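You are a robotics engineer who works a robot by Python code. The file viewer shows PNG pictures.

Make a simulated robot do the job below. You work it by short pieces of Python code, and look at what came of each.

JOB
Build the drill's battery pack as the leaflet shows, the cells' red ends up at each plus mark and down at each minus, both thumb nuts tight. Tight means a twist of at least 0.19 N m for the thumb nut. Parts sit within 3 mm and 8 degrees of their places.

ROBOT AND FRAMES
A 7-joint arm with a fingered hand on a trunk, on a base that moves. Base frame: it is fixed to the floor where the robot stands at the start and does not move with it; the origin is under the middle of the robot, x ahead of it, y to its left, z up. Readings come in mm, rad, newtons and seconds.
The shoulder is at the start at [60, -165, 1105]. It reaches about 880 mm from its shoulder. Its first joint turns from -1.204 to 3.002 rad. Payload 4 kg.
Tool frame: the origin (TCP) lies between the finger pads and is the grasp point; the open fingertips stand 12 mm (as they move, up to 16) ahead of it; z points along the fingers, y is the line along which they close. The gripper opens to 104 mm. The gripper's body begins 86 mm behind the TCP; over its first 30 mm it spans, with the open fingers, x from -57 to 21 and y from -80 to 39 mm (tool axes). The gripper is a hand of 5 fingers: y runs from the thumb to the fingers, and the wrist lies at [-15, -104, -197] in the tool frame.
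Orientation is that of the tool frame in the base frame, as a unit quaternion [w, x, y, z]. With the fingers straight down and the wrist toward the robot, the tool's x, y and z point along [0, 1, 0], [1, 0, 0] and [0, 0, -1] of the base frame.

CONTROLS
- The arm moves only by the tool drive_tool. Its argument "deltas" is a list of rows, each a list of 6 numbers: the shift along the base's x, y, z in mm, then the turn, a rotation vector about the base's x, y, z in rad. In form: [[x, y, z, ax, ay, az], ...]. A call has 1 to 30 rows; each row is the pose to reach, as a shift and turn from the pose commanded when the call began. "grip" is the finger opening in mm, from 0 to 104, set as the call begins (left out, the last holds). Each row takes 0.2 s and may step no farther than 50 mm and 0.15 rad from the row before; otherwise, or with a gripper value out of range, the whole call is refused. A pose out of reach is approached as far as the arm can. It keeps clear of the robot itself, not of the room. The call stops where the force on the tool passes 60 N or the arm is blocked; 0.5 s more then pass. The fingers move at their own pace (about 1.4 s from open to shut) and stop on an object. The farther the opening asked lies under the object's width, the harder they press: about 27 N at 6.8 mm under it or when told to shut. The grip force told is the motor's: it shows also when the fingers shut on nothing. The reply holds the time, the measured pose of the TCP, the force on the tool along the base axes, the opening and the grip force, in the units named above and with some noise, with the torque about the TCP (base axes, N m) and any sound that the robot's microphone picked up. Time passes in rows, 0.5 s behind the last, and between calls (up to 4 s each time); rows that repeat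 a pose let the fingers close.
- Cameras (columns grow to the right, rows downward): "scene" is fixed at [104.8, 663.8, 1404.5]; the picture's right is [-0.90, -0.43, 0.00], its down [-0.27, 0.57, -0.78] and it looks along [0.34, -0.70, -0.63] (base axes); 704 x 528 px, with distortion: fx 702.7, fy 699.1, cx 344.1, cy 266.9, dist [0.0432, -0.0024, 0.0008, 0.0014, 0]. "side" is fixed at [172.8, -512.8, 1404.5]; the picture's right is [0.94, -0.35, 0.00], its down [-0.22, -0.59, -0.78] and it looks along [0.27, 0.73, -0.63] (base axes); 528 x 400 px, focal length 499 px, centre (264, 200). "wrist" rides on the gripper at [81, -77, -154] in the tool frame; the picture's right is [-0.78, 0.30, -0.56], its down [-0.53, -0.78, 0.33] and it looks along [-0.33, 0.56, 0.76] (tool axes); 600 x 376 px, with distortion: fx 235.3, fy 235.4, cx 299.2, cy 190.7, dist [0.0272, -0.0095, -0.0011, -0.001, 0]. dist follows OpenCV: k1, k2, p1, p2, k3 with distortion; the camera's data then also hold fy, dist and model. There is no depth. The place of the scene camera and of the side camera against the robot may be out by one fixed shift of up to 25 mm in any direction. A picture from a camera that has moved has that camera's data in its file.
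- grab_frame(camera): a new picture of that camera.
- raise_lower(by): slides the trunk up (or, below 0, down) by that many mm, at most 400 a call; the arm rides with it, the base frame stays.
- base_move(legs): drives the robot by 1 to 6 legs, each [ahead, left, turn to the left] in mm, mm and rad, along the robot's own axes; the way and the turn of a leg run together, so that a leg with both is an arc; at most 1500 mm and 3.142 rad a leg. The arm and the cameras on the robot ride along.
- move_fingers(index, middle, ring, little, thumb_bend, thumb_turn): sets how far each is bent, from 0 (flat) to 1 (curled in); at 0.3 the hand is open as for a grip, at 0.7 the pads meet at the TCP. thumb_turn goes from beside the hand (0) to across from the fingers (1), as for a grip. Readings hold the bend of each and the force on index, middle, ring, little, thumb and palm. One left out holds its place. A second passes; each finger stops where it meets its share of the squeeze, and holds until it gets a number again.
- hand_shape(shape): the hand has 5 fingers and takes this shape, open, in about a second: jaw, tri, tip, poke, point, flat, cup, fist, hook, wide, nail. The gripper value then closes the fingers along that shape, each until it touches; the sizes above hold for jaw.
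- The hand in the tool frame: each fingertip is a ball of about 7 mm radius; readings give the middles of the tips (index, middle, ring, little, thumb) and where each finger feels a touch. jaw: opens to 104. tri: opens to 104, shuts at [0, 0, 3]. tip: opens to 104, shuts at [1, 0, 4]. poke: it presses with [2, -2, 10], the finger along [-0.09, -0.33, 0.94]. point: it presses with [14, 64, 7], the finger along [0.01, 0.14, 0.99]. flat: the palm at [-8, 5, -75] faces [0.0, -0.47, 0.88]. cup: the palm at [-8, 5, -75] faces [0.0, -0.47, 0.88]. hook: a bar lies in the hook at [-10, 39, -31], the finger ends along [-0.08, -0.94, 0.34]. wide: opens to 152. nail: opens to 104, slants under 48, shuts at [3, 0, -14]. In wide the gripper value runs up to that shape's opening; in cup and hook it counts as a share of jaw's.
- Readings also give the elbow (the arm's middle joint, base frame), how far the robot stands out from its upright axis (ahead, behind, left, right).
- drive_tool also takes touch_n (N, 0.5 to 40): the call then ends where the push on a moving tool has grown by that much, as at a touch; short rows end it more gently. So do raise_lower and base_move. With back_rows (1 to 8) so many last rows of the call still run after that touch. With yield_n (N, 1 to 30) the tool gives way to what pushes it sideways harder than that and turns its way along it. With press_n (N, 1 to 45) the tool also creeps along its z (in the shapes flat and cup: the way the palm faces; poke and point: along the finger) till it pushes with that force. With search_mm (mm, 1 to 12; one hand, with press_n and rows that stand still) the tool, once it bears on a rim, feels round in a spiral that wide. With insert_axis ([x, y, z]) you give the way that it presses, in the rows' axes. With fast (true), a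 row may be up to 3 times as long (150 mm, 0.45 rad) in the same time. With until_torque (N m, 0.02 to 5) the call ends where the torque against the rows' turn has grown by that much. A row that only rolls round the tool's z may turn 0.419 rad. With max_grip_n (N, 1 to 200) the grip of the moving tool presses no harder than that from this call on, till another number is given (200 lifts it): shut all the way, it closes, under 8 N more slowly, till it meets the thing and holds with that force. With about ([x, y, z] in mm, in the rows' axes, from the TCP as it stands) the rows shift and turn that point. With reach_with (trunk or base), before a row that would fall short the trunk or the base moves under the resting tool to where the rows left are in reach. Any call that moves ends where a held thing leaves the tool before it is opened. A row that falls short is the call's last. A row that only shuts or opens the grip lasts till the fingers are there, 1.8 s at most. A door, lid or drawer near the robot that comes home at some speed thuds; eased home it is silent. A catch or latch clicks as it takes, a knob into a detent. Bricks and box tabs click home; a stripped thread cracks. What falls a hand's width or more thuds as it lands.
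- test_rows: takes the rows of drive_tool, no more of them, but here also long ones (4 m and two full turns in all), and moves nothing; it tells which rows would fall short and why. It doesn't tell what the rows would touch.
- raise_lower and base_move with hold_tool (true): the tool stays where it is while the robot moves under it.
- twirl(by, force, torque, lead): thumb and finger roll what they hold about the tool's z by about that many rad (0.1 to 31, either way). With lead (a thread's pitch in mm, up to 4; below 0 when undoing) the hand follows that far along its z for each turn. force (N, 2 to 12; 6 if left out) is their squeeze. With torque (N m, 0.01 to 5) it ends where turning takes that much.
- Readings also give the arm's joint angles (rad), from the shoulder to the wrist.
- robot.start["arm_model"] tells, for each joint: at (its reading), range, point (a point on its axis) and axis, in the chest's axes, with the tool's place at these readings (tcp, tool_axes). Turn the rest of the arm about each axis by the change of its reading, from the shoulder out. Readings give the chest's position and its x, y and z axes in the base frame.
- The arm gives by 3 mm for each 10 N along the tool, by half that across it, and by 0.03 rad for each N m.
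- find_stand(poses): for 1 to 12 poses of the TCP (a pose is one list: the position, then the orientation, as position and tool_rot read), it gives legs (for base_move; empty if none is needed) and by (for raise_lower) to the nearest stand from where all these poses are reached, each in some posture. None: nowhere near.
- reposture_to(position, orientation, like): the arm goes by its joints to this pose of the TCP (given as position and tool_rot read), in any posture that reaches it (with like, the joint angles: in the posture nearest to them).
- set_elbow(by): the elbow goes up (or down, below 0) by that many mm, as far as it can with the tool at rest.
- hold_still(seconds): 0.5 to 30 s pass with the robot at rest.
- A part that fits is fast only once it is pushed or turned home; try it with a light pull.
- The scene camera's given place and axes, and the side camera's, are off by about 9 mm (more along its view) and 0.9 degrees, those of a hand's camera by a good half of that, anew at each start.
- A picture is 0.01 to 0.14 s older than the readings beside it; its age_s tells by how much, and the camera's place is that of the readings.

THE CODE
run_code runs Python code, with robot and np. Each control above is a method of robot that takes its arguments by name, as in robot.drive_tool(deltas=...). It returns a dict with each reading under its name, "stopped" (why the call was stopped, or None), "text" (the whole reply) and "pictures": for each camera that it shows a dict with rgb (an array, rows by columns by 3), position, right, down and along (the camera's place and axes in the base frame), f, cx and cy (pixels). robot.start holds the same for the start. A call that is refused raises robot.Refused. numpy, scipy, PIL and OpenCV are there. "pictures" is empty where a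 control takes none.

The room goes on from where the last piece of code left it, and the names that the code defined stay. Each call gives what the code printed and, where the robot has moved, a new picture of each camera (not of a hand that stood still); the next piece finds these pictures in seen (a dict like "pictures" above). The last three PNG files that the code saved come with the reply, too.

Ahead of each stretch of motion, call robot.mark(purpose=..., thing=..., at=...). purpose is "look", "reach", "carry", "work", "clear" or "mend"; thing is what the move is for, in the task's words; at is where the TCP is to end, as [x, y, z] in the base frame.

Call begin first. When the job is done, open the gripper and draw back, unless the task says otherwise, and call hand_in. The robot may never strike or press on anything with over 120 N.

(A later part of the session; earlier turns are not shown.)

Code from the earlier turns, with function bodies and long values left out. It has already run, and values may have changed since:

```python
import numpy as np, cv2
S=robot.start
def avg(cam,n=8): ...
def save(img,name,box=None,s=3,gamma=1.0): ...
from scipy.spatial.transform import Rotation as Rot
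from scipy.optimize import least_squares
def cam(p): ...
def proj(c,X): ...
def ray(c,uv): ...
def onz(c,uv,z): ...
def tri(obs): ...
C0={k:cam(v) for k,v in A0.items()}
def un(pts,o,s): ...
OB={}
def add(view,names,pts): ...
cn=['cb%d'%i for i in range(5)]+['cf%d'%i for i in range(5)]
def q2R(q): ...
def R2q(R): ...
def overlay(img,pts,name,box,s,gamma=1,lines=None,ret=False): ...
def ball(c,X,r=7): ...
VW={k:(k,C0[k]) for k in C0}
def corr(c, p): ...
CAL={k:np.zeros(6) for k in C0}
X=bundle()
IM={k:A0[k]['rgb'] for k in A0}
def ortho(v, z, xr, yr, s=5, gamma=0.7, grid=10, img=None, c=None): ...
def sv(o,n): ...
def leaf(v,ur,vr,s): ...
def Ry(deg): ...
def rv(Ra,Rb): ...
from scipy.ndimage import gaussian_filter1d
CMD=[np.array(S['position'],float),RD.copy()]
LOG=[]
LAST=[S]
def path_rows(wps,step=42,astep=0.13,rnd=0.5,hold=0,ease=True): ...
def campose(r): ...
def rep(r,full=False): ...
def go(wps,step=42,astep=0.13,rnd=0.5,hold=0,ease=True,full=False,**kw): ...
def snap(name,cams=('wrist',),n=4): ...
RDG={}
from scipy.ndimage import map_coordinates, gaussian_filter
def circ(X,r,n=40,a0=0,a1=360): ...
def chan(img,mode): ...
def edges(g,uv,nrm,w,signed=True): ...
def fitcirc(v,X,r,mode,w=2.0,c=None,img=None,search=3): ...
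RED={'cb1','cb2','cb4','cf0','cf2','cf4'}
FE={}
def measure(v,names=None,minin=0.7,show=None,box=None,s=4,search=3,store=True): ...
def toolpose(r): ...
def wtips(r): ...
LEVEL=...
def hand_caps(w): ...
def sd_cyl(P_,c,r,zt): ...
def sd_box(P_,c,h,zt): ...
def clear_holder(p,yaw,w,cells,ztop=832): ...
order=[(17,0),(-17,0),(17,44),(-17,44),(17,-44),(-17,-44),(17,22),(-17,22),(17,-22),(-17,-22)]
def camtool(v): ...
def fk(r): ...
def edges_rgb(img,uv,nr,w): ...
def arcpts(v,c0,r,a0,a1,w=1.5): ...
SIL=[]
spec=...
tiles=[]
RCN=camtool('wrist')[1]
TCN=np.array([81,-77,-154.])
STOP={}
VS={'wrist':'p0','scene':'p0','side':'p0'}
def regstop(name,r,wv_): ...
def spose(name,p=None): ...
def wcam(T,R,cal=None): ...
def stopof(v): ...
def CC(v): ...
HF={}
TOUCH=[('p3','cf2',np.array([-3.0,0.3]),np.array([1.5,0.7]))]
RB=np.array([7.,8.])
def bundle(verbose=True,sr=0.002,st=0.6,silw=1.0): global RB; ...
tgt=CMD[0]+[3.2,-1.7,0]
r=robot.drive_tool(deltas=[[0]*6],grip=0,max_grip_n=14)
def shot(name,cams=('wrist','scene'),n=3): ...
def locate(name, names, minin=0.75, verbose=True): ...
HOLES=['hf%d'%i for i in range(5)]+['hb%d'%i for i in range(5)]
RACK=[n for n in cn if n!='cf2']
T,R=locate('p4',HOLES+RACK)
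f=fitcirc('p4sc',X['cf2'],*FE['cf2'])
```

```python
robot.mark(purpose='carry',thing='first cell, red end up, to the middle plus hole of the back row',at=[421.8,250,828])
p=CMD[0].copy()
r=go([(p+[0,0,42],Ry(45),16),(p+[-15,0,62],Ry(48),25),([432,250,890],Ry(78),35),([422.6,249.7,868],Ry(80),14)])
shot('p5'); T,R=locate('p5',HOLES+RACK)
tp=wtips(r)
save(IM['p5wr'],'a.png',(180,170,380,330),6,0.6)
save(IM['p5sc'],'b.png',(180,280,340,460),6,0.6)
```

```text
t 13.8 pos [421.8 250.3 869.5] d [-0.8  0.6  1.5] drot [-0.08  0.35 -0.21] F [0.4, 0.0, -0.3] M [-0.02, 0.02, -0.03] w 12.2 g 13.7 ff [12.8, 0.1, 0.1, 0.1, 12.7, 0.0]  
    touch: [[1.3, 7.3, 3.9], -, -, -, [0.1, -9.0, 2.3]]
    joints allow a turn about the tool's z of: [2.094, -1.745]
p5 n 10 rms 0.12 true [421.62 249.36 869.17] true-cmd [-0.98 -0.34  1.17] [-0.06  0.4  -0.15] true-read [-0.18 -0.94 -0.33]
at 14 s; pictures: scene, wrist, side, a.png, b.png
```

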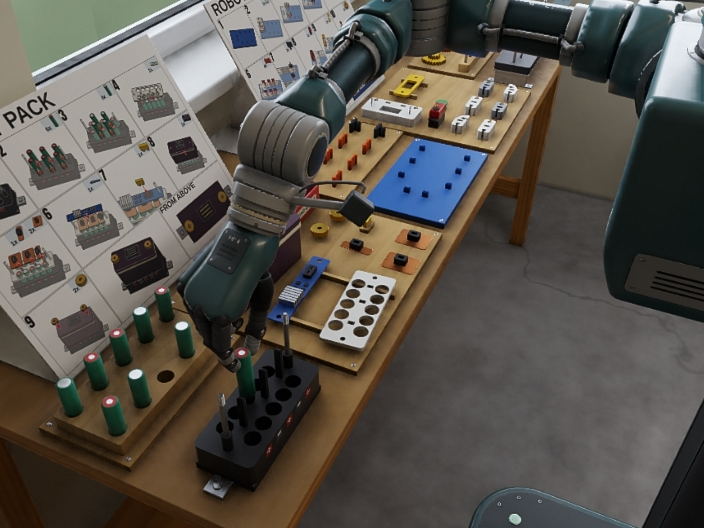

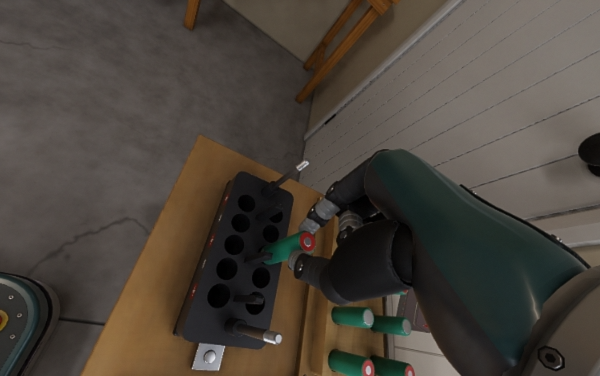

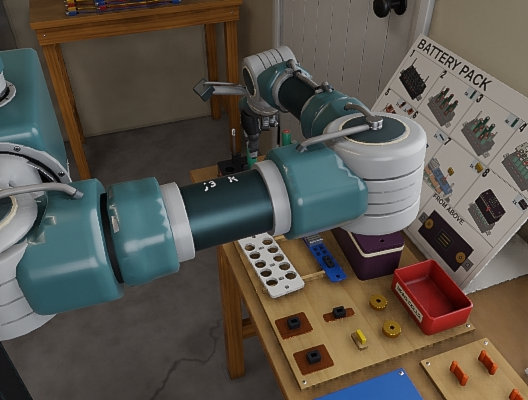

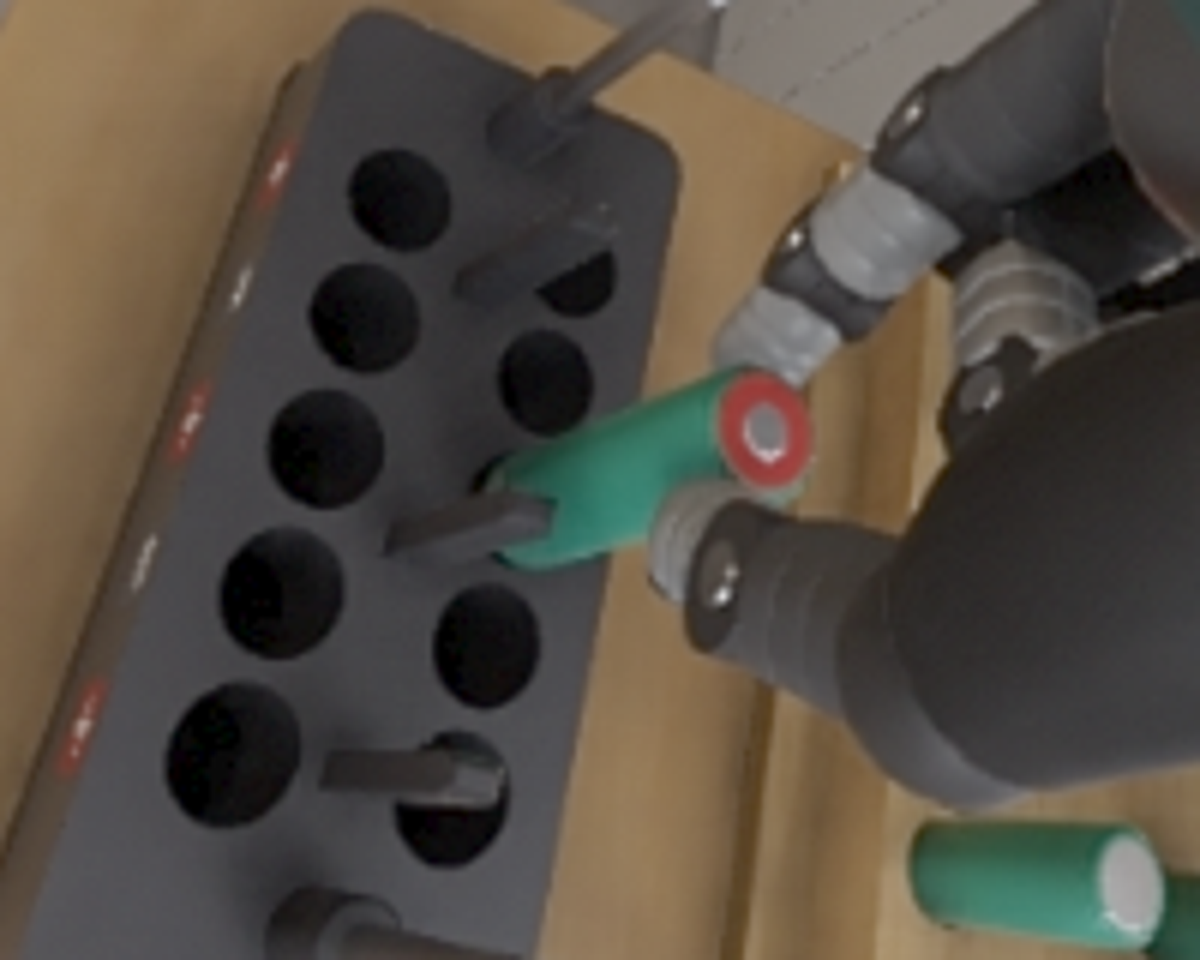

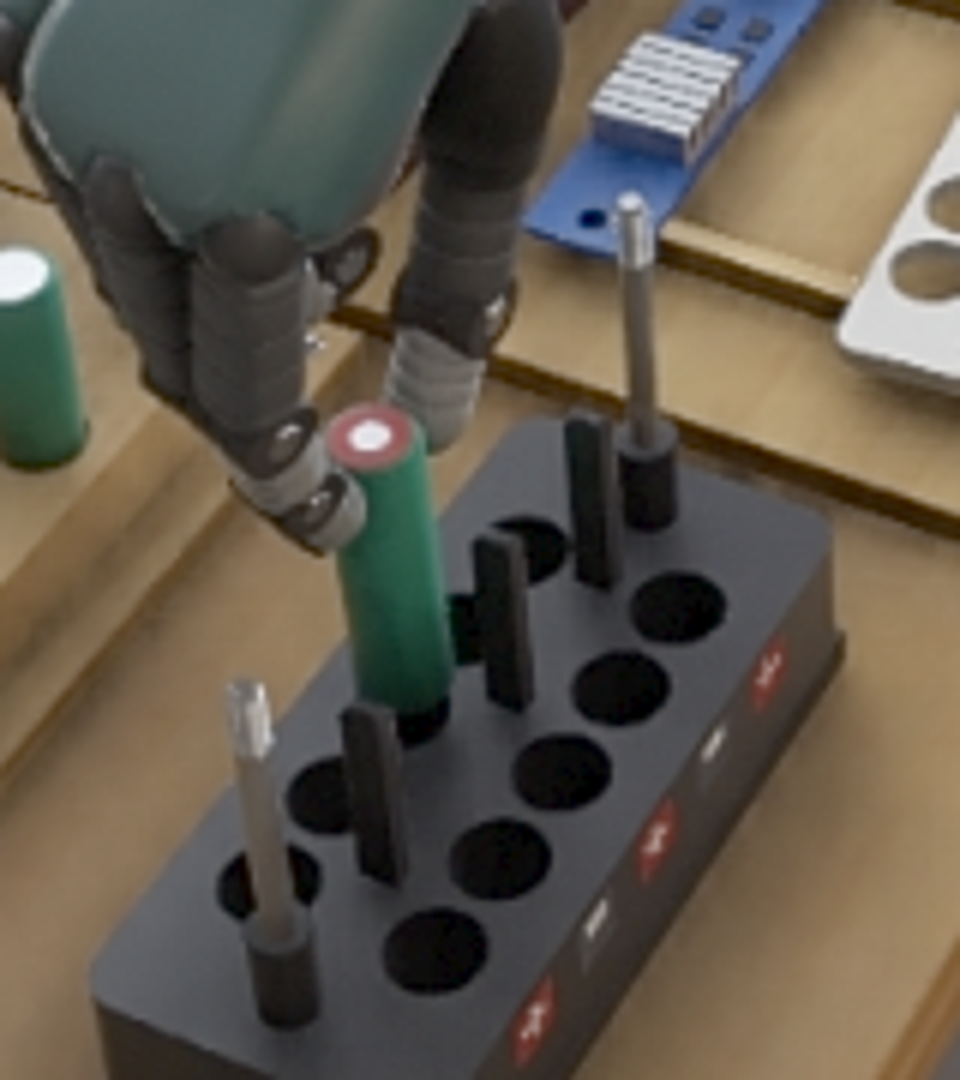

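```python
def cellpts(c,top,bot,r=9.0):
    a=(bot-top)/np.linalg.norm(bot-top); d=c['t']-top; dp=d-a*(d@a); D=np.linalg.norm(dp); e1=dp/D; e2=np.cross(a,e1)
    al=np.arccos(r/D); out=[]
    for sg in(1,-1):
        n=np.cos(al)*e1+sg*np.sin(al)*e2
        out.append((np.linspace(top+a*12,bot-a*3,22)+r*n,np.tile(n,(22,1))))
    t=np.linspace(-0.8*al,0.8*al,12); n=np.outer(np.cos(t),e1)+np.outer(np.sin(t),e2)
    out.append((bot-a*0.5+r*n,n))
    P_=np.vstack([o[0] for o in out]); N=np.vstack([o[1] for o in out]); uv=proj(c,P_)
    nr=[]
    for o in out:
        u=proj(c,o[0]); tg=np.gradient(u,axis=0); m_=np.c_[tg[:,1],-tg[:,0]]; m_/=np.linalg.norm(m_,axis=1)[:,None]
        if (m_*(u-proj(c,(top+bot)/2))).sum()<0: m_=-m_
        nr.append(m_)
    return uv,np.vstack(nr)
def samp(img,uv): return np.stack([map_coordinates(img[...,k].astype(float),[uv[:,1],uv[:,0]],order=1,mode='nearest') for k in range(3)],1)
def isgreen(c): return (c[:,1]>1.35*c[:,0]+4)&(c[:,1]>c[:,2])
def fitcell(name,top,red,cams=('wr','sc'),show=None,bot=None,L=65):
    vs=[name+k for k in cams]; top=np.array(top,float); bot=top-[0,0,L] if bot is None else bot
    fe=(7.2,'RG') if red else (6.9,'R')
    tops={v:fitcirc(v,top,*fe) for v in vs}; tops={v:f['uv'] for v,f in tops.items() if f and f['inl']>0.65 and abs(f['dr'])<0.9}
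    x=np.r_[top,bot[:2],0,0,0][:5+len(vs)]; x00=x.copy()
    def tb(x):
        t=x[:3]; h=x[3:5]-t[:2]; return t,np.r_[x[3:5],t[2]-np.sqrt(L*L-h@h)]
    for w in(3,1.8,1.2):
        obs={}
        for j,v in enumerate(vs):
            c=CC(v); uv,nr=cellpts(c,*tb(x)); uv=uv+x[5+j]*nr; off,st=edges_rgb(IM[v],uv,nr,w); e=uv+off[:,None]*nr
            ok=(st>5)&isgreen(samp(IM[v],e-1.5*nr))&~isgreen(samp(IM[v],e+2.5*nr)*(samp(IM[v],e+2.5*nr)[:,1:2]>45)); obs[v]=(c,e,nr,ok)
        def res(x):
            r=[(x[:3]-x00[:3])/[2,2,1.],(x[3:5]-x00[3:5])/5,x[5:]/0.5]
            for j,(v,(c,e,nr,ok)) in enumerate(obs.items()):
                uv,_=cellpts(c,*tb(x)); wt=np.r_[np.ones(44),np.full(12,0.5)]
                r.append(((((uv-e)*nr).sum(1)+x[5+j])*wt)[ok]/0.3)
                if v in tops: r.append((proj(c,x[:3])[0]-tops[v])/0.15)
            return np.concatenate(r)
        s=least_squares(res,x,loss='cauchy' if w<2 else 'soft_l1',f_scale=1.5); x=s.x
    sd=np.sqrt(np.diag(np.linalg.inv(s.jac.T@s.jac)))
    t,b=tb(x); print('cell top',t,'bot',b,'sd',sd[:5],'dr',x[5:],'n',[o[3].sum() for o in obs.values()],list(tops))
    if show:
        tl=[]
        for v,(c,e,nr,ok) in obs.items():
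            m_=proj(c,(t+b)/2)[0].astype(int); uv,_=cellpts(c,t,b)
            tl.append(overlay(IM[v],e[ok],None,(m_[0]-45,m_[1]-45,m_[0]+45,m_[1]+45),6,0.6,[uv[:22],uv[22:44],uv[44:]],ret=True))
        sv(np.hstack(tl),show)
    return t,b
t_,b_=fitcell('p5',T+R@[0,0.3,-2.7],True,show='a.png')
print((t_-T)@R,(b_-T)@R,X['hb2'])
```

```text
cell top [421.46 249.76 871.92] bot [420.84 248.37 806.94] sd [0.18 0.11 0.2  0.15 0.11] dr [ 0.28 -0.08] n [np.int64(34), np.int64(29)] ['p5wr', 'p5sc']
[ 0.24  0.36 -2.75] [ 0.18 -0.97 62.24] [421.78 249.96 800.37]
at 14 s; pictures: a.png
```

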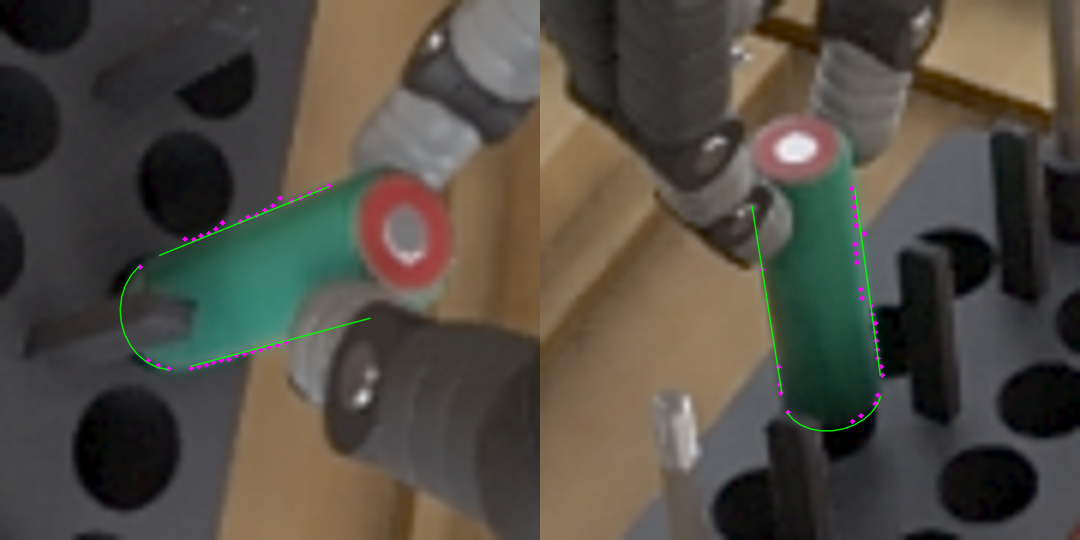

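```python
def rows_call(rows,**kw):
    rows=np.array([list(x)+[0]*(6-len(x)) for x in rows],float)
    r=robot.drive_tool(deltas=rows.round(4).tolist(),**kw)
    CMD[0]=CMD[0]+rows[-1,:3]; CMD[1]=Rot.from_rotvec(rows[-1,3:]).as_matrix()@CMD[1]
    rep(r)
    if r['stopped']: CMD[0]=np.array(r['position'],float)
    return r
r=rows_call([[1.0,1.5,-2],[1.0,1.5,-6],[1.0,1.5,-10],[0.9,1.3,-15],[0.8,1.0,-20],[0.6,0.7,-25],[0.5,0.4,-30],[0.4,0.3,-34],[0.4,0.3,-37],[0.4,0.3,-40],[0.4,0.3,-43],[0.4,0.3,-45]],touch_n=4)
shot('p6'); T,R=locate('p6',HOLES+RACK)
save(IM['p6wr'],'a.png',(180,170,380,330),6,0.6)
save(IM['p6sc'],'b.png',(180,280,340,460),6,0.6)
```

```text
t 16.6 pos [421.5 249.8 832.4] d [-1.5 -0.2  9.4] drot [ 0.22 -0.13 -0.1 ] F [0.4, 0.2, 1.3] M [-0.01, 0.0, 0.03] w 12.2 g 13.5 ff [13.2, 0.0, 0.1, 0.0, 13.2, 0.0] STOP: stopped in row 11: the force on the tool changed by as much as was asked; the commanded pose now lies on the row's line, as far along as the tool got
    touch: [[0.5, 7.8, 3.5], -, -, -, [0.1, -8.2, 2.7]]
    joints allow a turn about the tool's z of: [2.094, -1.571]
    stopped in row 11: the force on the tool changed by as much as was asked; the commanded pose now lies on the row's line, as far along as the tool got
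p6 n 8 rms 0.06 true [421.65 250.3  832.37] true-cmd [ 0.15  0.5  -0.03] [ 0.28 -0.   -0.19] true-read [ 0.15  0.5  -0.03]
at 17 s; pictures: scene, wrist, side, a.png, b.png
```

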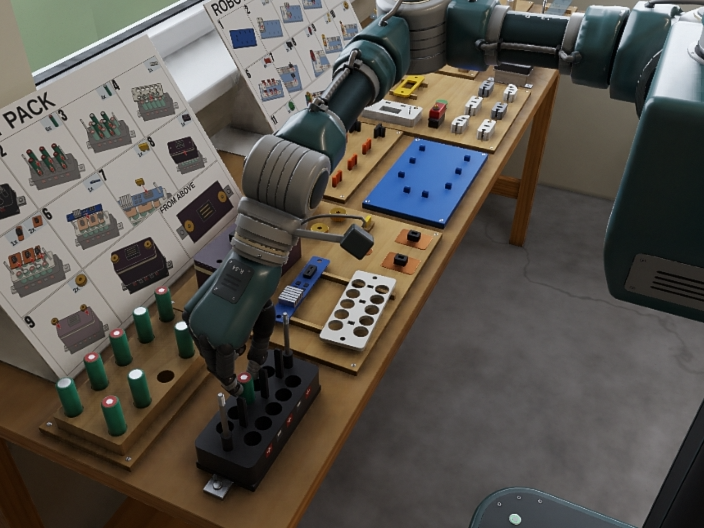

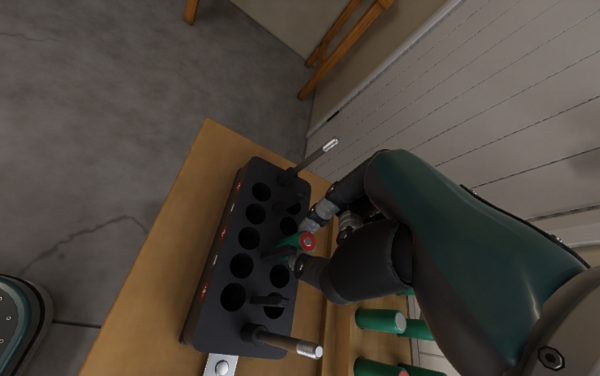

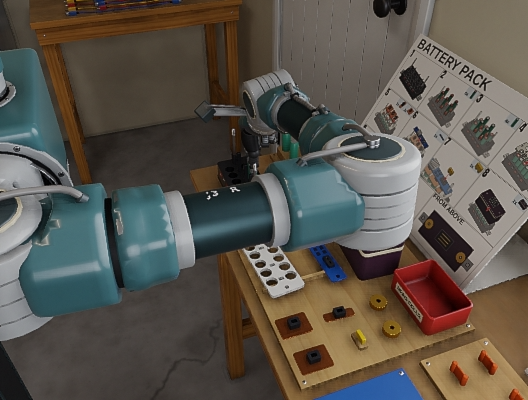

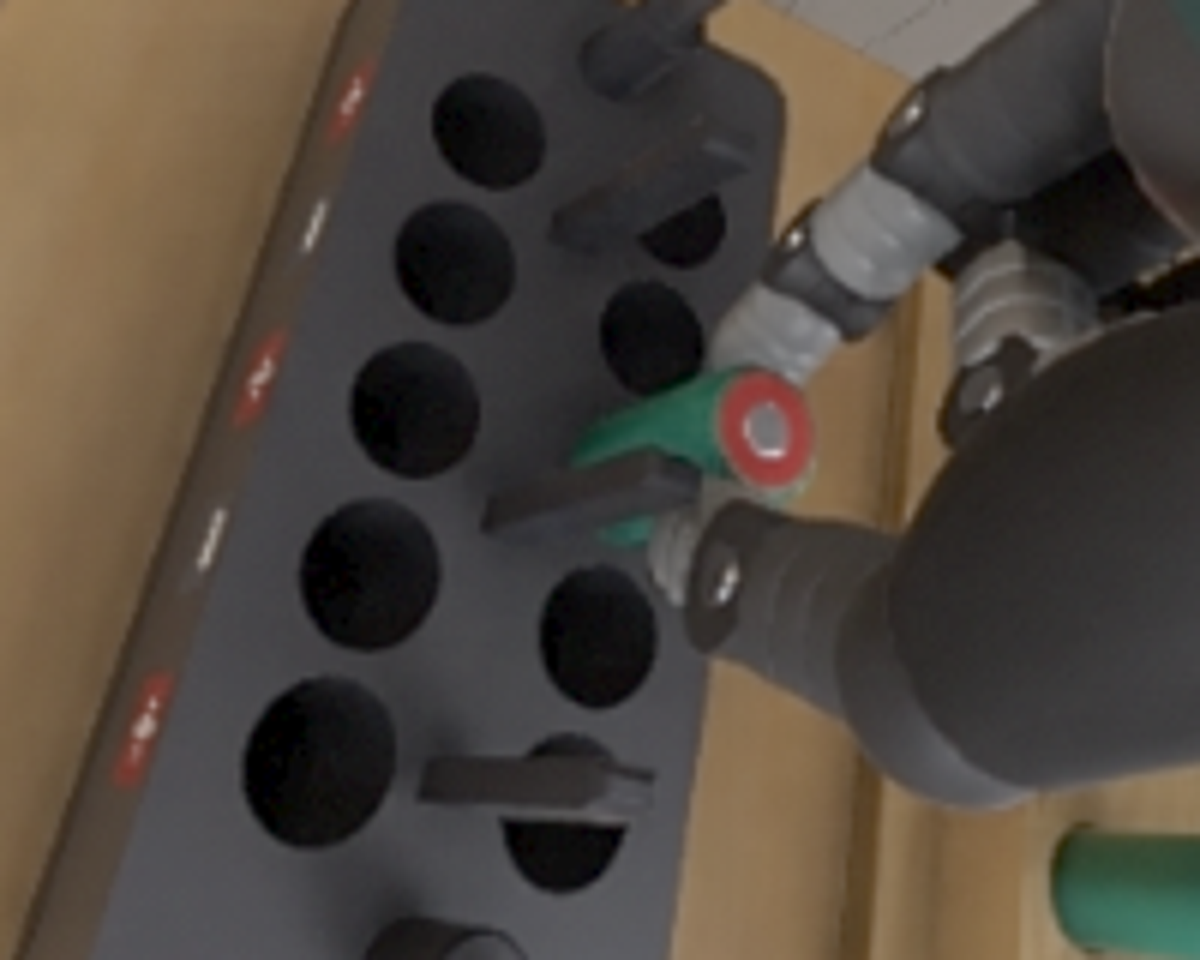

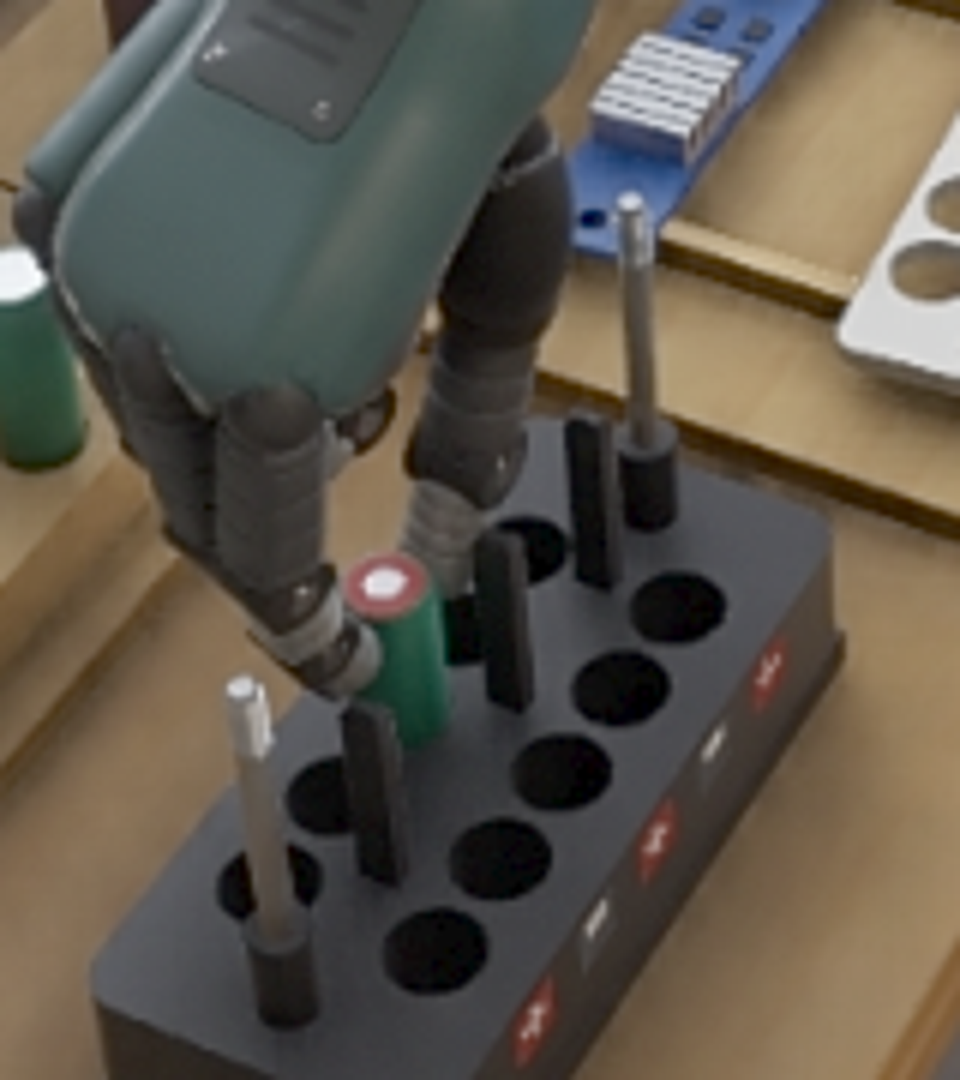

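```python
CMD[0]=np.array([423.0,250.0,831.6])
bundle()
for n in cn+['hf0','hf2','hf4','hb0','hb2','hb4','sL','sR','scrA']: print(n,X[n])
HC=np.mean([X[n] for n in HOLES],0); print(HC)
def clear_holder(p,yaw,w,cells,ztop=835.3):
    pts,rad=hand_caps(w); P_=pts@Ry(yaw).T+p; d=[]
    for y in(63.5,-63.5): d+=[sd_cyl(P_,(0,y),2.5,880),sd_cyl(P_,(0,y),5.5,819.5)]
    for y in(33,-11,-44): d.append(sd_box(P_,np.array([0,y]),np.array([4,2]),842.5))
    for c in cells: d.append(sd_cyl(P_,c,9,ztop))
    return (np.min(d,0)-rad).min()
yaws=list(range(-20,111,5)); print('        ',yaws)
for i,h in enumerate(order):
    row=[]
    for yaw in yaws:
        z=832.4
        while clear_holder(np.array([*h,z]),yaw,26,order[:i])<1.5: z+=1
        row.append(int(round(z-832.4)))
    print(h,row)
```

```text
cost 46.57659671267393 [6.69 7.75]
scene [ 0.19  0.6  -0.05] [-6.13  7.04 -2.01] sd [1.85 1.43 1.48]
side [-0.15 -0.34 -0.09] [-4.07  7.06 12.24] sd [2.99 2.38 2.23]
wrist [0.5  0.06 0.26] [-4.6  -3.55  4.77] sd [0.47 0.58 0.71]
scene rms 0.11 []; side rms 0.16 []; wrist rms 0.14 []; p1wr rms 0.09 []; p2wr rms 0.06 []; p3wr rms 0.04 []; p4wr rms 0.04 []; p5wr rms 0.04 []; p6wr rms 0.04 []; 
p0 rot [ 0.06  0.03 -0.  ] true-read [-0.88 -0.13  0.05] true-cam [ 1.02  0.07 -0.05]
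p1 rot [-0.07 -0.03  0.12] true-read [-1.55  1.07 -0.48] true-cam [ 0.6  -1.13  0.21]
p2 rot [ 0.02 -0.14 -0.03] true-read [-0.43 -0.09  0.47] true-cam [ 0.68 -0.07 -0.28]
p3 rot [-0.02  0.05 -0.1 ] true-read [-0.96  1.19 -0.01] true-cam [ 0.22 -0.79  0.11]
p4 rot [-0.04  0.01 -0.1 ] true-read [0.61 0.82 0.09] true-cam [-0.88 -0.28  0.3 ]
p5 rot [ 0.   -0.03  0.04] true-read [-0.52 -0.85 -0.25] true-cam [ 1.43 -1.22  0.1 ]
p6 rot [ 0.02  0.08 -0.11] true-read [-0.2   0.54  0.1 ] true-cam [ 0.83  0.45 -0.35]
{'tipp2sc': [-0.9, -0.1], 'silp1sc0': [0.4, 0.3], 'silp1sc4': [-0.3, 0.4], 'silp2sc0': [0.2, 0.5], 'silp2sc4': [0.2, 0.8], 'silp2wr0': [-0.0, 0.7], 'silp2wr4': [0.2, 0.5], 'silwrist0': [-0.9, 0.3], 'silwrist4': [-0.3, 0.5], 'touchp3': [-3.2, 1.0, -3.0]}
sd hf2 [0.46 0.46 0.78]
cb0 [588.88 337.87 834.15]
cb1 [589.08 296.22 834.28]
cb2 [588.88 254.12 834.33]
cb3 [589.11 212.33 834.24]
cb4 [589.42 170.37 834.24]
cf0 [529.   337.93 834.25]
cf1 [529.07 295.96 834.23]
cf2 [529.02 254.09 834.28]
cf3 [529.6  212.11 834.26]
cf4 [529.13 170.4  834.29]
hf0 [387.59 293.85 800.28]
hf2 [387.64 249.91 800.37]
hf4 [387.77 205.95 800.28]
hb0 [421.51 293.98 800.25]
hb2 [421.59 249.9  800.25]
hb4 [421.66 206.02 800.24]
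sL [404.91 312.74 879.73]
sR [405.05 185.59 879.82]
scrA [348.76 126.03 768.45]
[404.62 249.95 800.27]
         [-20, -15, -10, -5, 0, 5, 10, 15, 20, 25, 30, 35, 40, 45, 50, 55, 60, 65, 70, 75, 80, 85, 90, 95, 100, 105, 110]
(17, 0) [0, 0, 0, 0, 19, 21, 22, 23, 23, 24, 24, 24, 24, 24, 23, 23, 22, 20, 18, 0, 0, 0, 7, 9, 10, 11, 10]
(-17, 0) [22, 21, 20, 17, 14, 13, 13, 12, 9, 0, 0, 0, 6, 9, 10, 11, 11, 10, 8, 3, 0, 0, 0, 0, 0, 17, 20]
(17, 44) [48, 0, 0, 0, 19, 21, 22, 23, 23, 24, 24, 24, 24, 24, 23, 23, 22, 20, 18, 0, 0, 0, 0, 1, 49, 54, 57]
(-17, 44) [22, 21, 20, 17, 14, 13, 13, 12, 52, 56, 58, 59, 59, 60, 59, 59, 58, 57, 53, 28, 27, 26, 24, 20, 20, 20, 20]
(17, -44) [23, 23, 24, 24, 24, 24, 23, 23, 53, 57, 58, 59, 60, 60, 60, 60, 59, 58, 56, 52, 41, 3, 7, 9, 10, 11, 10]
(-17, -44) [27, 26, 25, 23, 23, 23, 23, 22, 21, 20, 20, 19, 19, 19, 19, 18, 16, 13, 8, 3, 3, 3, 2, 1, 0, 56, 58]
(17, 22) [23, 23, 21, 20, 16, 0, 0, 0, 1, 4, 5, 9, 12, 14, 15, 16, 16, 16, 16, 16, 16, 16, 20, 26, 29, 29, 25]
(-17, 22) [12, 13, 14, 14, 18, 20, 22, 22, 23, 23, 23, 23, 23, 23, 25, 29, 29, 25, 18, 16, 16, 16, 16, 16, 16, 19, 19]
(17, -22) [23, 23, 21, 20, 16, 0, 0, 0, 1, 4, 16, 19, 21, 22, 22, 23, 22, 28, 31, 32, 29, 23, 16, 16, 16, 16, 19]
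(-17, -22) [19, 18, 14, 14, 18, 20, 22, 22, 23, 23, 23, 23, 23, 23, 22, 22, 21, 19, 16, 16, 16, 16, 16, 16, 18, 23, 28]
at 17 s; pictures: none, as the robot has not moved
```

```python
HP={'hb%d'%i:HC+[17,44-22*i,0] for i in range(5)}; HP.update({'hf%d'%i:HC+[-17,44-22*i,0] for i in range(5)})
PLACED=['hb2']; RACK=[n for n in cn if n!='cf2']
EXTRA=[]
def obst(P_,skip=()):
    d={}
    for k,y in(('sL',63.5),('sR',-63.5)): d[k]=np.minimum(sd_cyl(P_,HC[:2]+(0,y),2.5,880),sd_cyl(P_,HC[:2]+(0,y),5.5,819.5))
    for y in(33,-11,-44): d['post%d'%y]=sd_box(P_,HC[:2]+[0,y],np.array([4,2]),842.5)
    for h in PLACED: d[h]=sd_cyl(P_,HP[h],9,835.3)
    for n in RACK: d[n]=sd_cyl(P_,X[n],9,834.3)
    d['holder']=sd_box(P_,HC[:2],np.array([35.5,78]),800.3); d['rack']=sd_box(P_,np.array([559,254]),np.array([50,105]),793)
    d['cover']=np.minimum(sd_box(P_,np.array([548,34]),np.array([41,80]),840),sd_box(P_,np.array([548,34]),np.array([16,25]),853))
    d['bin']=sd_box(P_,np.array([580,-118]),np.array([38,54]),808)
    d['leaflet']=(P_-[699,35,858])@np.array([-0.86,0,0.51])
    d['table']=P_[:,2]-768.5
    for k,f in EXTRA: d[k]=f(P_)
    return {k:v for k,v in d.items() if k not in skip}
def check(rows,w,held=None,skip=(),hskip=(),caps=None):
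    pts,rad=(caps or hand_caps)(w); worst={}
    R_=np.vstack([np.zeros(6),rows]); tt=np.arange(0,len(R_)-1+1e-6,0.2)
    for t in tt:
        row=np.array([np.interp(t,np.arange(len(R_)),R_[:,i]) for i in range(6)])
        T=CMD[0]+row[:3]; R=Rot.from_rotvec(row[3:]).as_matrix()@CMD[1]
        for k,d in obst(pts@R.T+T,skip).items():
            m_=(d-rad).min()
            if m_<worst.get(k,(1e9,))[0]: worst[k]=(round(m_,1),round(t,1))
        if held is not None:
            for k,d in obst(held@R.T+T,hskip).items():
                m_=d.min()
                if m_<worst.get('held-'+k,(1e9,))[0]: worst['held-'+k]=(round(m_,1),round(t,1))
    w_=sorted(worst.items(),key=lambda kv:kv[1][0]); print('rows',len(rows),'clear',[(k,float(a),float(b)) for k,(a,b) in w_[:5]]); return w_[0][1][0]
CELLPTS=np.vstack([circ([0,0,z],9,12) for z in np.linspace(-2.7,62.3,14)])
def send(rows,p=None,R=None,**kw):
    rows=np.array([list(x)+[0]*(6-len(x)) for x in rows],float)
    r=robot.drive_tool(deltas=rows.round(4).tolist(),**kw)
    c0,R0_=CMD[0].copy(),CMD[1].copy(); end=rows[-1]
    if r['stopped'] and 'row' in r['stopped']:
        R_=np.vstack([np.zeros(6),rows]); tt=np.arange(0,len(R_)-1+1e-6,0.02); D=np.stack([np.interp(tt,np.arange(len(R_)),R_[:,i]) for i in range(6)],1)
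        end=D[np.linalg.norm(c0+D[:,:3]-(np.array(r['position'])-[0,0,0.6]),axis=1).argmin()]
    CMD[0]=c0+end[:3]; CMD[1]=Rot.from_rotvec(end[3:]).as_matrix()@R0_
    rep(r); return r
def rep(r,full=False):
    LAST[0]=r; LOG.append((CMD[0].copy(),CMD[1].copy(),r))
    R=q2R(r['tool_rot'])
    print('t',r['time'],'pos',np.array(r['position']),'d',np.array(r['position'])-CMD[0],'drot',np.degrees(rv(CMD[1],R)),'F',r['wrist_force'],'M',r['moment'],'w',r['width'],'g',r['grip_force'],'ff',r['finger forces'],'STOP' if r['stopped'] else '')
    known=('time','position','tool_rot','wrist_force','moment','width','grip_force','shape','bend','finger forces','fingertips','joint angles','elbow','trunk travel','robot x','stands out','chest ','joints allow')
    for l in r['text'].split('\n'):
        if full or not l.startswith(known): print('   ',l)
BIAS=np.array([1.0,-0.3,-0.4])
NS=[7]
def nshot(cams=('wrist','scene'),feats=None):
    n='p%d'%NS[0]; NS[0]+=1; shot(n,cams)
    fs=feats if feats is not None else [h for h in HOLES if h not in PLACED]+RACK
    out=locate(n,fs); T,R=out if out else spose(n)
    return n,T,R
def reach_cell(n,yaw=45,up=50,dry=False):
    c=X[n].copy(); c[2]=831.6; c=c+Ry(yaw)@[-0.4,0,0]+BIAS; p=CMD[0].copy(); y0=CMD[1]
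    zt=max(p[2]+15,832+up); dirn=(c-p)[:2]; dirn/=np.linalg.norm(dirn)
    wps=[([p[0],p[1],zt-12],y0,18),([p[0]+25,p[1]+0.2*(c[1]-p[1]),zt+6],y0,30),([c[0]-18*dirn[0],c[1]-18*dirn[1],872],Ry(yaw),42),([c[0],c[1],855],Ry(yaw),22),(c,Ry(yaw),13)]
    rows,_,_=path_rows(wps); rows=np.vstack([np.zeros((2,6)),rows])
    cl=check(rows,26,skip=(n,PLACED[-1])); check(rows[3:],26)
    if dry or cl<0.8: print('not run'); return
    robot.mark(purpose='clear',thing='cell in its hole',at=[float(v) for v in p+[0,0,zt-p[2]]])
    robot.mark(purpose='reach',thing='next cell with the red end '+('up' if n in RED else 'down'),at=[float(v) for v in c])
    r=send(rows,grip=26)
    s_,T,R=nshot(); e=(X[n]-T)@R; print('cell in tool',e); return e
e=reach_cell('cf4')
```

```text
rows 14 clear [('post-11', 4.7, 3.0), ('post-44', 5.4, 0.0), ('post33', 6.4, 0.0), ('sR', 7.9, 0.0), ('cf3', 9.5, 14.0)]
rows 11 clear [('cf4', 1.6, 10.0), ('hb2', 1.8, 0.0), ('post-11', 4.7, 0.0), ('post-44', 5.4, 0.0), ('post33', 6.4, 0.0)]
t 20.6 pos [528.  170.7 829.9] d [-2.41  0.89 -1.3 ] drot [0.13 0.32 0.08] F [0.4, 0.2, 0.3] M [-0.03, 0.03, 0.0] w 25.3 g 0.0 ff [0.0, 0.1, 0.0, 0.0, 0.0, 0.1] 
p7 n 14 rms 0.12 true [528.33 170.57 830.94] true-cmd [-2.08  0.76 -0.26] [0.19 0.34 0.1 ] true-read [ 0.33 -0.13  1.04]
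cell in tool [-0.67  0.43 -3.35]
at 21 s; pictures: scene, wrist, side
```

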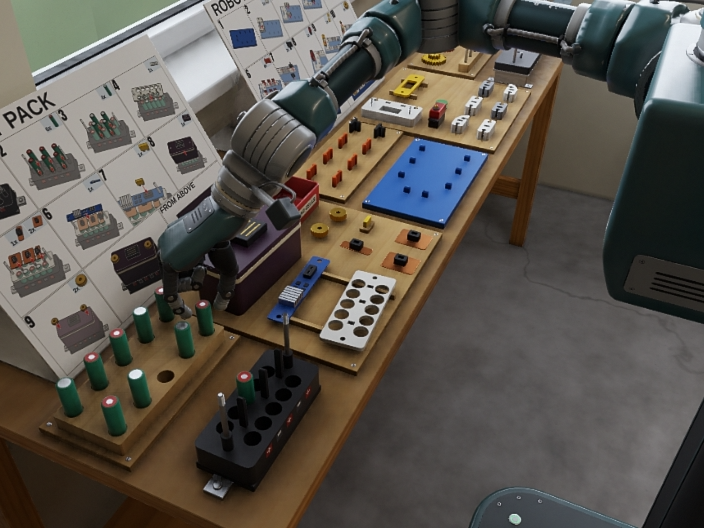

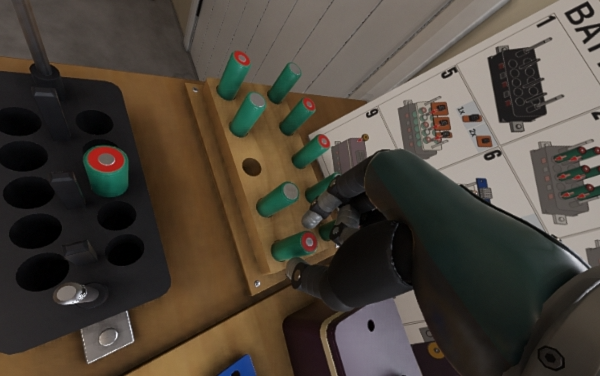

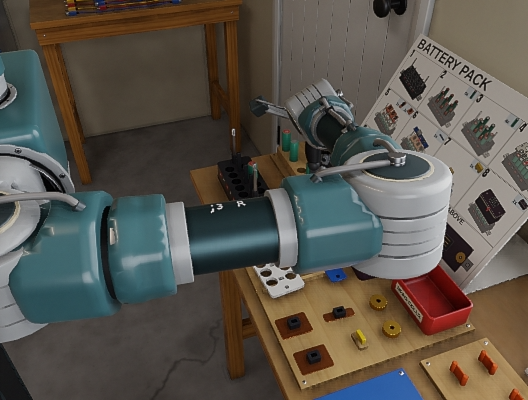

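```python
BIASR=np.array([2.0,-0.6,0.0]); BIASH=np.array([1.1,-0.1,-0.8])
def close_cell(e):
    R=CMD[1]; d=R@np.array([e[0]-0.4,e[1]-0.2,0])
    if abs(e[0]-0.4)>1.2 or abs(e[1])>1.5:
        send([d,d]); 
    r=send([[0]*6],grip=0,max_grip_n=14)
    assert 9<r['width']<17 and r['finger forces'][0]>6, 'no hold'
def carry_cell(n,h,yaw,zt=915,via=None,dry=False):
    p=CMD[0].copy(); R0_=CMD[1]; t=HP[h].copy(); t[2]=867.8; t=t+BIASH-Ry(yaw)@[0.3,-0.3,0]
    d=(t-p)[:2]; d/=np.linalg.norm(d)
    wps=[(p+[0,0,34],R0_,15),([p[0],p[1],zt-12],R0_,28),([p[0]+22*d[0],p[1]+22*d[1],zt+4],R0_,30)]
    if via is not None: wps+=[(v,Ry(yaw),40) for v in via]
    wps+=[([t[0]-16*d[0],t[1]-16*d[1],zt+4],Ry(yaw),42),([t[0],t[1],zt-8],Ry(yaw),20),(t,Ry(yaw),17)]
    rows,_,_=path_rows(wps)
    if n in RACK: RACK.remove(n)
    cl=check(rows,18,held=CELLPTS,hskip=('rack','table'))
    if dry or cl<1.5: print('not run'); return
    robot.mark(purpose='carry',thing='cell, red end %s, to its hole in the holder'%('up' if n in RED else 'down'),at=[float(t[0]),float(t[1]),832.0])
    r=send(rows); assert not r['stopped']
    s_,T,R=nshot(); t_,b_=fitcell(s_,T+R@[0.2,0.3,-3],n in RED,show='a.png')
    print('in tool',(t_-T)@R,(b_-T)@R,'bottom off',HP[h]-b_,'top off',HP[h]-t_); return t_,b_
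close_cell(e)
t_,b_=carry_cell('cf4','hf2',85)
```

```text
t 21.9 pos [527.8 170.7 830.1] d [-2.61  0.89 -1.1 ] drot [0.13 0.32 0.08] F [0.6, -0.8, -1.5] M [0.01, -0.01, -0.02] w 12.9 g 14.0 ff [13.5, 0.0, 0.0, 0.1, 13.5, 0.0] 
    mean force: [0.19, 0.01, 0.23]
    touch: [[0.7, 8.2, 4.7], -, -, -, [0.6, -10.1, 3.3]]
rows 15 clear [('held-post-11', 3.0, 12.0), ('held-holder', 4.4, 15.0), ('cf3', 9.8, 0.0), ('held-hb2', 13.2, 12.4), ('post-11', 16.4, 15.0)]
t 25.4 pos [387.4 249.9 867.7] d [-1.65 -0.22  0.7 ] drot [-0.22  0.12  0.07] F [-0.5, -0.9, -0.2] M [0.01, 0.04, 0.01] w 12.9 g 13.8 ff [13.4, 0.0, 0.0, 0.1, 13.3, 0.0] 
    touch: [[0.8, 7.8, 4.5], -, -, -, [-0.3, -9.7, 3.1]]
p8 n 7 rms 0.06 true [387.49 249.9  867.43] true-cmd [-1.56 -0.22  0.43] [-0.11  0.21  0.07] true-read [ 0.09 -0.   -0.27]
cell top [388.3  249.39 871.1 ] bot [388.24 249.86 806.11] sd [0.14 0.15 0.21 0.1  0.1 ] dr [0.3  0.34] n [np.int64(47), np.int64(44)] ['p8wr', 'p8sc']
in tool [-0.84 -0.45 -3.67] [-0.97  0.16 61.32] bottom off [-0.62  0.09 -5.84] top off [ -0.68   0.56 -70.84]
at 25 s; pictures: scene, wrist, side, a.png
```

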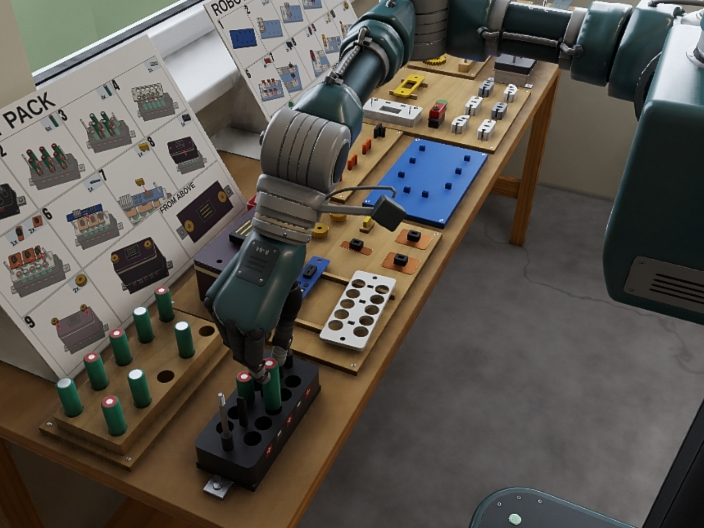

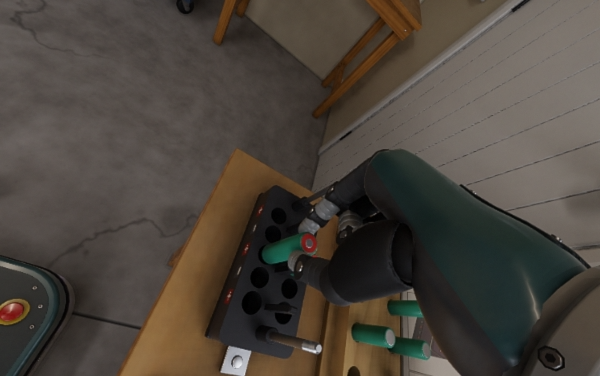

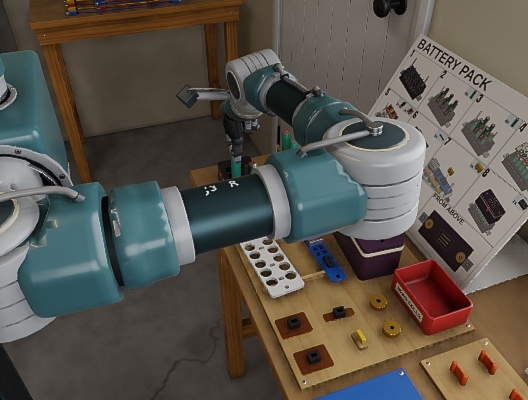

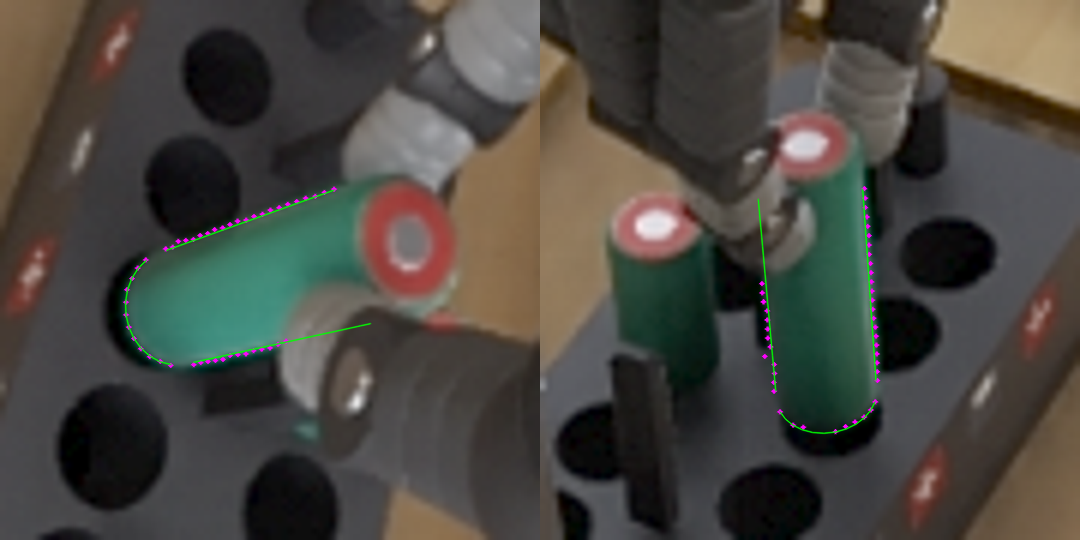

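```python
def insert_cell(h,t_,b_,stop_above=0):
    ob=(HP[h]-b_)[:2]; ot=(HP[h]-t_)[:2]; D=b_[2]-770.2-stop_above; gap=b_[2]-HP[h][2]
    zs=[2,gap-0.5]+list(np.arange(gap+4,D-5,5))+([D-3,D-0.5,D+1.5,D+3] if stop_above==0 else [D-2,D])
    rows=[]
    for z in zs:
        f=np.clip((z-gap-3)/20,0,1); o=ob*(1-f)+ot*f; rows.append([o[0],o[1],-z,0,0,0])
    rows=np.array(rows); check(rows,18)
    z0=LAST[0]['position'][2]
    r=send(rows,touch_n=4); went=z0-r['position'][2]
    print('went',went,'of',D); ok=abs(went-D)<2.0
    if ok: PLACED.append(h)
    return ok
def release(g=26):
    robot.mark(purpose='clear',thing='cell in its hole',at=[float(v) for v in CMD[0]])
    return send([[0]*6],grip=g)
def reach_cell(n,yaw=45,up=50,dry=False,pre=None):
    c=X[n].copy(); c[2]=831.6; c=c+Ry(yaw)@[-0.4,0,0]+BIASR; p=CMD[0].copy(); y0=CMD[1]
    zt=max(p[2]+25,832+up); dirn=(c-p)[:2]; dirn/=np.linalg.norm(dirn)
    wps=pre or [([p[0],p[1],zt-12],y0,18),([p[0]+25,p[1]+0.2*(c[1]-p[1]),zt+6],y0,30)]
    wps=wps+[([c[0]-18*dirn[0],c[1]-18*dirn[1],874],Ry(yaw),42),([c[0],c[1],858],Ry(yaw),20),(c,Ry(yaw),13)]
    rows,_,_=path_rows(wps)
    cl=check(rows,26)
    if dry or cl<0.8: print('not run'); return
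    robot.mark(purpose='reach',thing='next cell with the red end '+('up' if n in RED else 'down'),at=[float(v) for v in c])
    r=send(rows); assert not r['stopped']
    s_,T,R=nshot(); e=(X[n]-T)@R; print('cell in tool',e); return e
if insert_cell('hf2',t_,b_):
    release(); e=reach_cell('cf0')
```

```text
rows 11 clear [('post-11', 4.6, 5.2), ('post33', 6.8, 11.0), ('post-44', 14.3, 11.0), ('holder', 16.3, 11.0), ('sR', 17.1, 11.0)]
t 28.4 pos [386.2 250.9 832.4] d [-2.17  0.22  0.61] drot [-0.22  0.12 -0.04] F [0.2, 0.1, 2.4] M [0.0, 0.02, -0.01] w 12.8 g 13.7 ff [13.9, 0.1, 0.0, 0.0, 14.0, 0.0] STOP
    touch: [[1.6, 8.5, 4.0], -, -, -, [-0.9, -9.4, 2.7]]
    stopped in row 11: the force on the tool changed by as much as was asked; the commanded pose now lies on the row's line, as far along as the tool got
went 35.30000000000007 of 35.906193108732964
t 29.9 pos [386.2 251.  831.9] d [-2.17  0.32  0.11] drot [-0.22  0.12 -0.04] F [-0.5, -0.2, 0.3] M [0.02, -0.02, -0.05] w 25.7 g 0.0 ff [0.0, 0.0, 0.0, 0.0, 0.1, 0.1] 
    mean force: [0.14, 0.07, 0.74]
rows 13 clear [('hf2', 1.2, 0.0), ('cf0', 1.2, 12.2), ('post33', 5.7, 0.0), ('post-11', 5.9, 1.2), ('sL', 11.5, 3.6)]
t 33.7 pos [532.4 336.3 831.4] d [ 1.12 -0.75 -0.2 ] drot [0.26 0.02 0.08] F [1.0, -0.3, 0.2] M [-0.01, 0.0, -0.01] w 25.7 g 0.0 ff [0.0, 0.0, 0.1, 0.1, 0.0, 0.0] 
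p9 n 2 rms 0.05 true [529.51 337.15 831.2 ] true-cmd [-1.77  0.1  -0.4 ] [ 0.21 -0.02 -0.14] true-read [-2.89  0.85 -0.2 ]
cell in tool [ 0.92  0.2  -3.05]
at 34 s; pictures: scene, wrist, side
```

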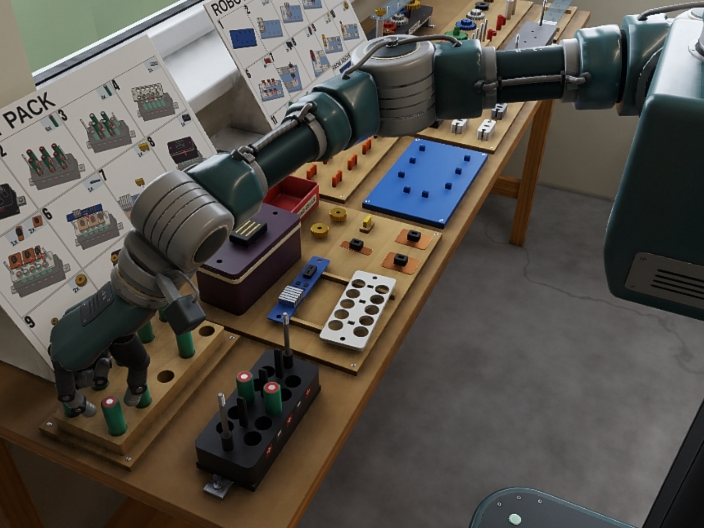

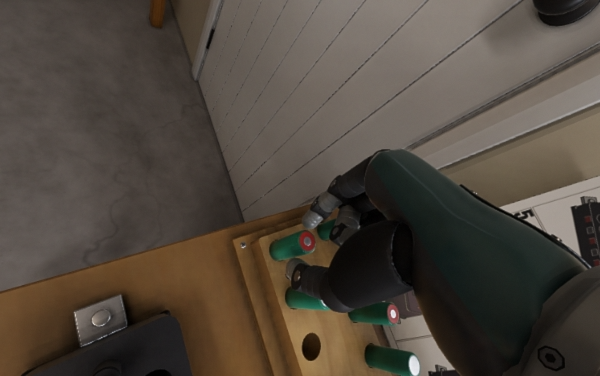

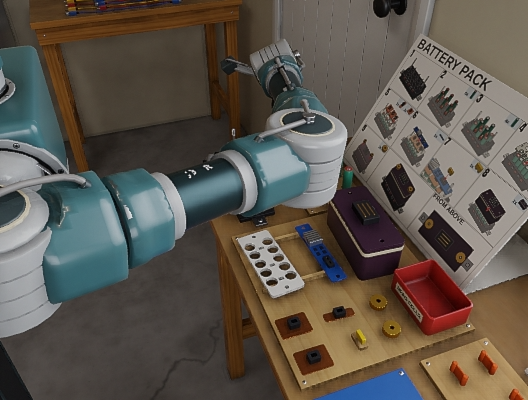

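```python
close_cell(e)
t_,b_=carry_cell('cf0','hb0',83,zt=890)
```

```text
t 35.0 pos [532.4 336.7 830.9] d [ 1.12 -0.35 -0.7 ] drot [0.15 0.06 0.08] F [0.0, 0.0, -0.3] M [-0.01, 0.01, 0.03] w 14.5 g 14.1 ff [12.6, 0.0, 0.0, 0.1, 12.7, 0.0] 
    mean force: [-0.01, -0.04, 0.19]
    touch: [[1.2, 7.4, 4.2], -, -, -, [0.3, -10.8, 2.3]]
rows 12 clear [('held-holder', 4.4, 12.0), ('sL', 7.1, 12.0), ('held-post33', 8.3, 12.0), ('held-sL', 12.4, 12.0), ('cf1', 12.9, 0.0)]
t 37.8 pos [421.5 293.8 867. ] d [-1.56 -0.31  0.  ] drot [-0.12 -0.11 -0.11] F [-0.7, -0.2, -1.1] M [0.02, -0.02, -0.03] w 14.3 g 14.2 ff [12.4, 0.1, 0.1, 0.0, 12.4, 0.0] 
    touch: [[1.3, 7.2, 4.6], -, -, -, [0.1, -9.2, 1.5]]
p10 n 7 rms 0.04 true [421.75 293.1  866.25] true-cmd [-1.31 -1.01 -0.75] [-0.03 -0.11 -0.15] true-read [ 0.25 -0.7  -0.75]
cell top [420.75 292.46 869.85] bot [421.3  292.02 804.86] sd [0.12 0.09 0.2  0.21 0.15] dr [ 0.16 -0.07] n [np.int64(34), np.int64(21)] ['p10wr', 'p10sc']
in tool [ 0.9  -0.77 -3.61] [ 0.44 -1.11 61.39] bottom off [ 0.33  1.92 -4.59] top off [  0.87   1.49 -69.59]
at 38 s; pictures: scene, wrist, side, a.png
```

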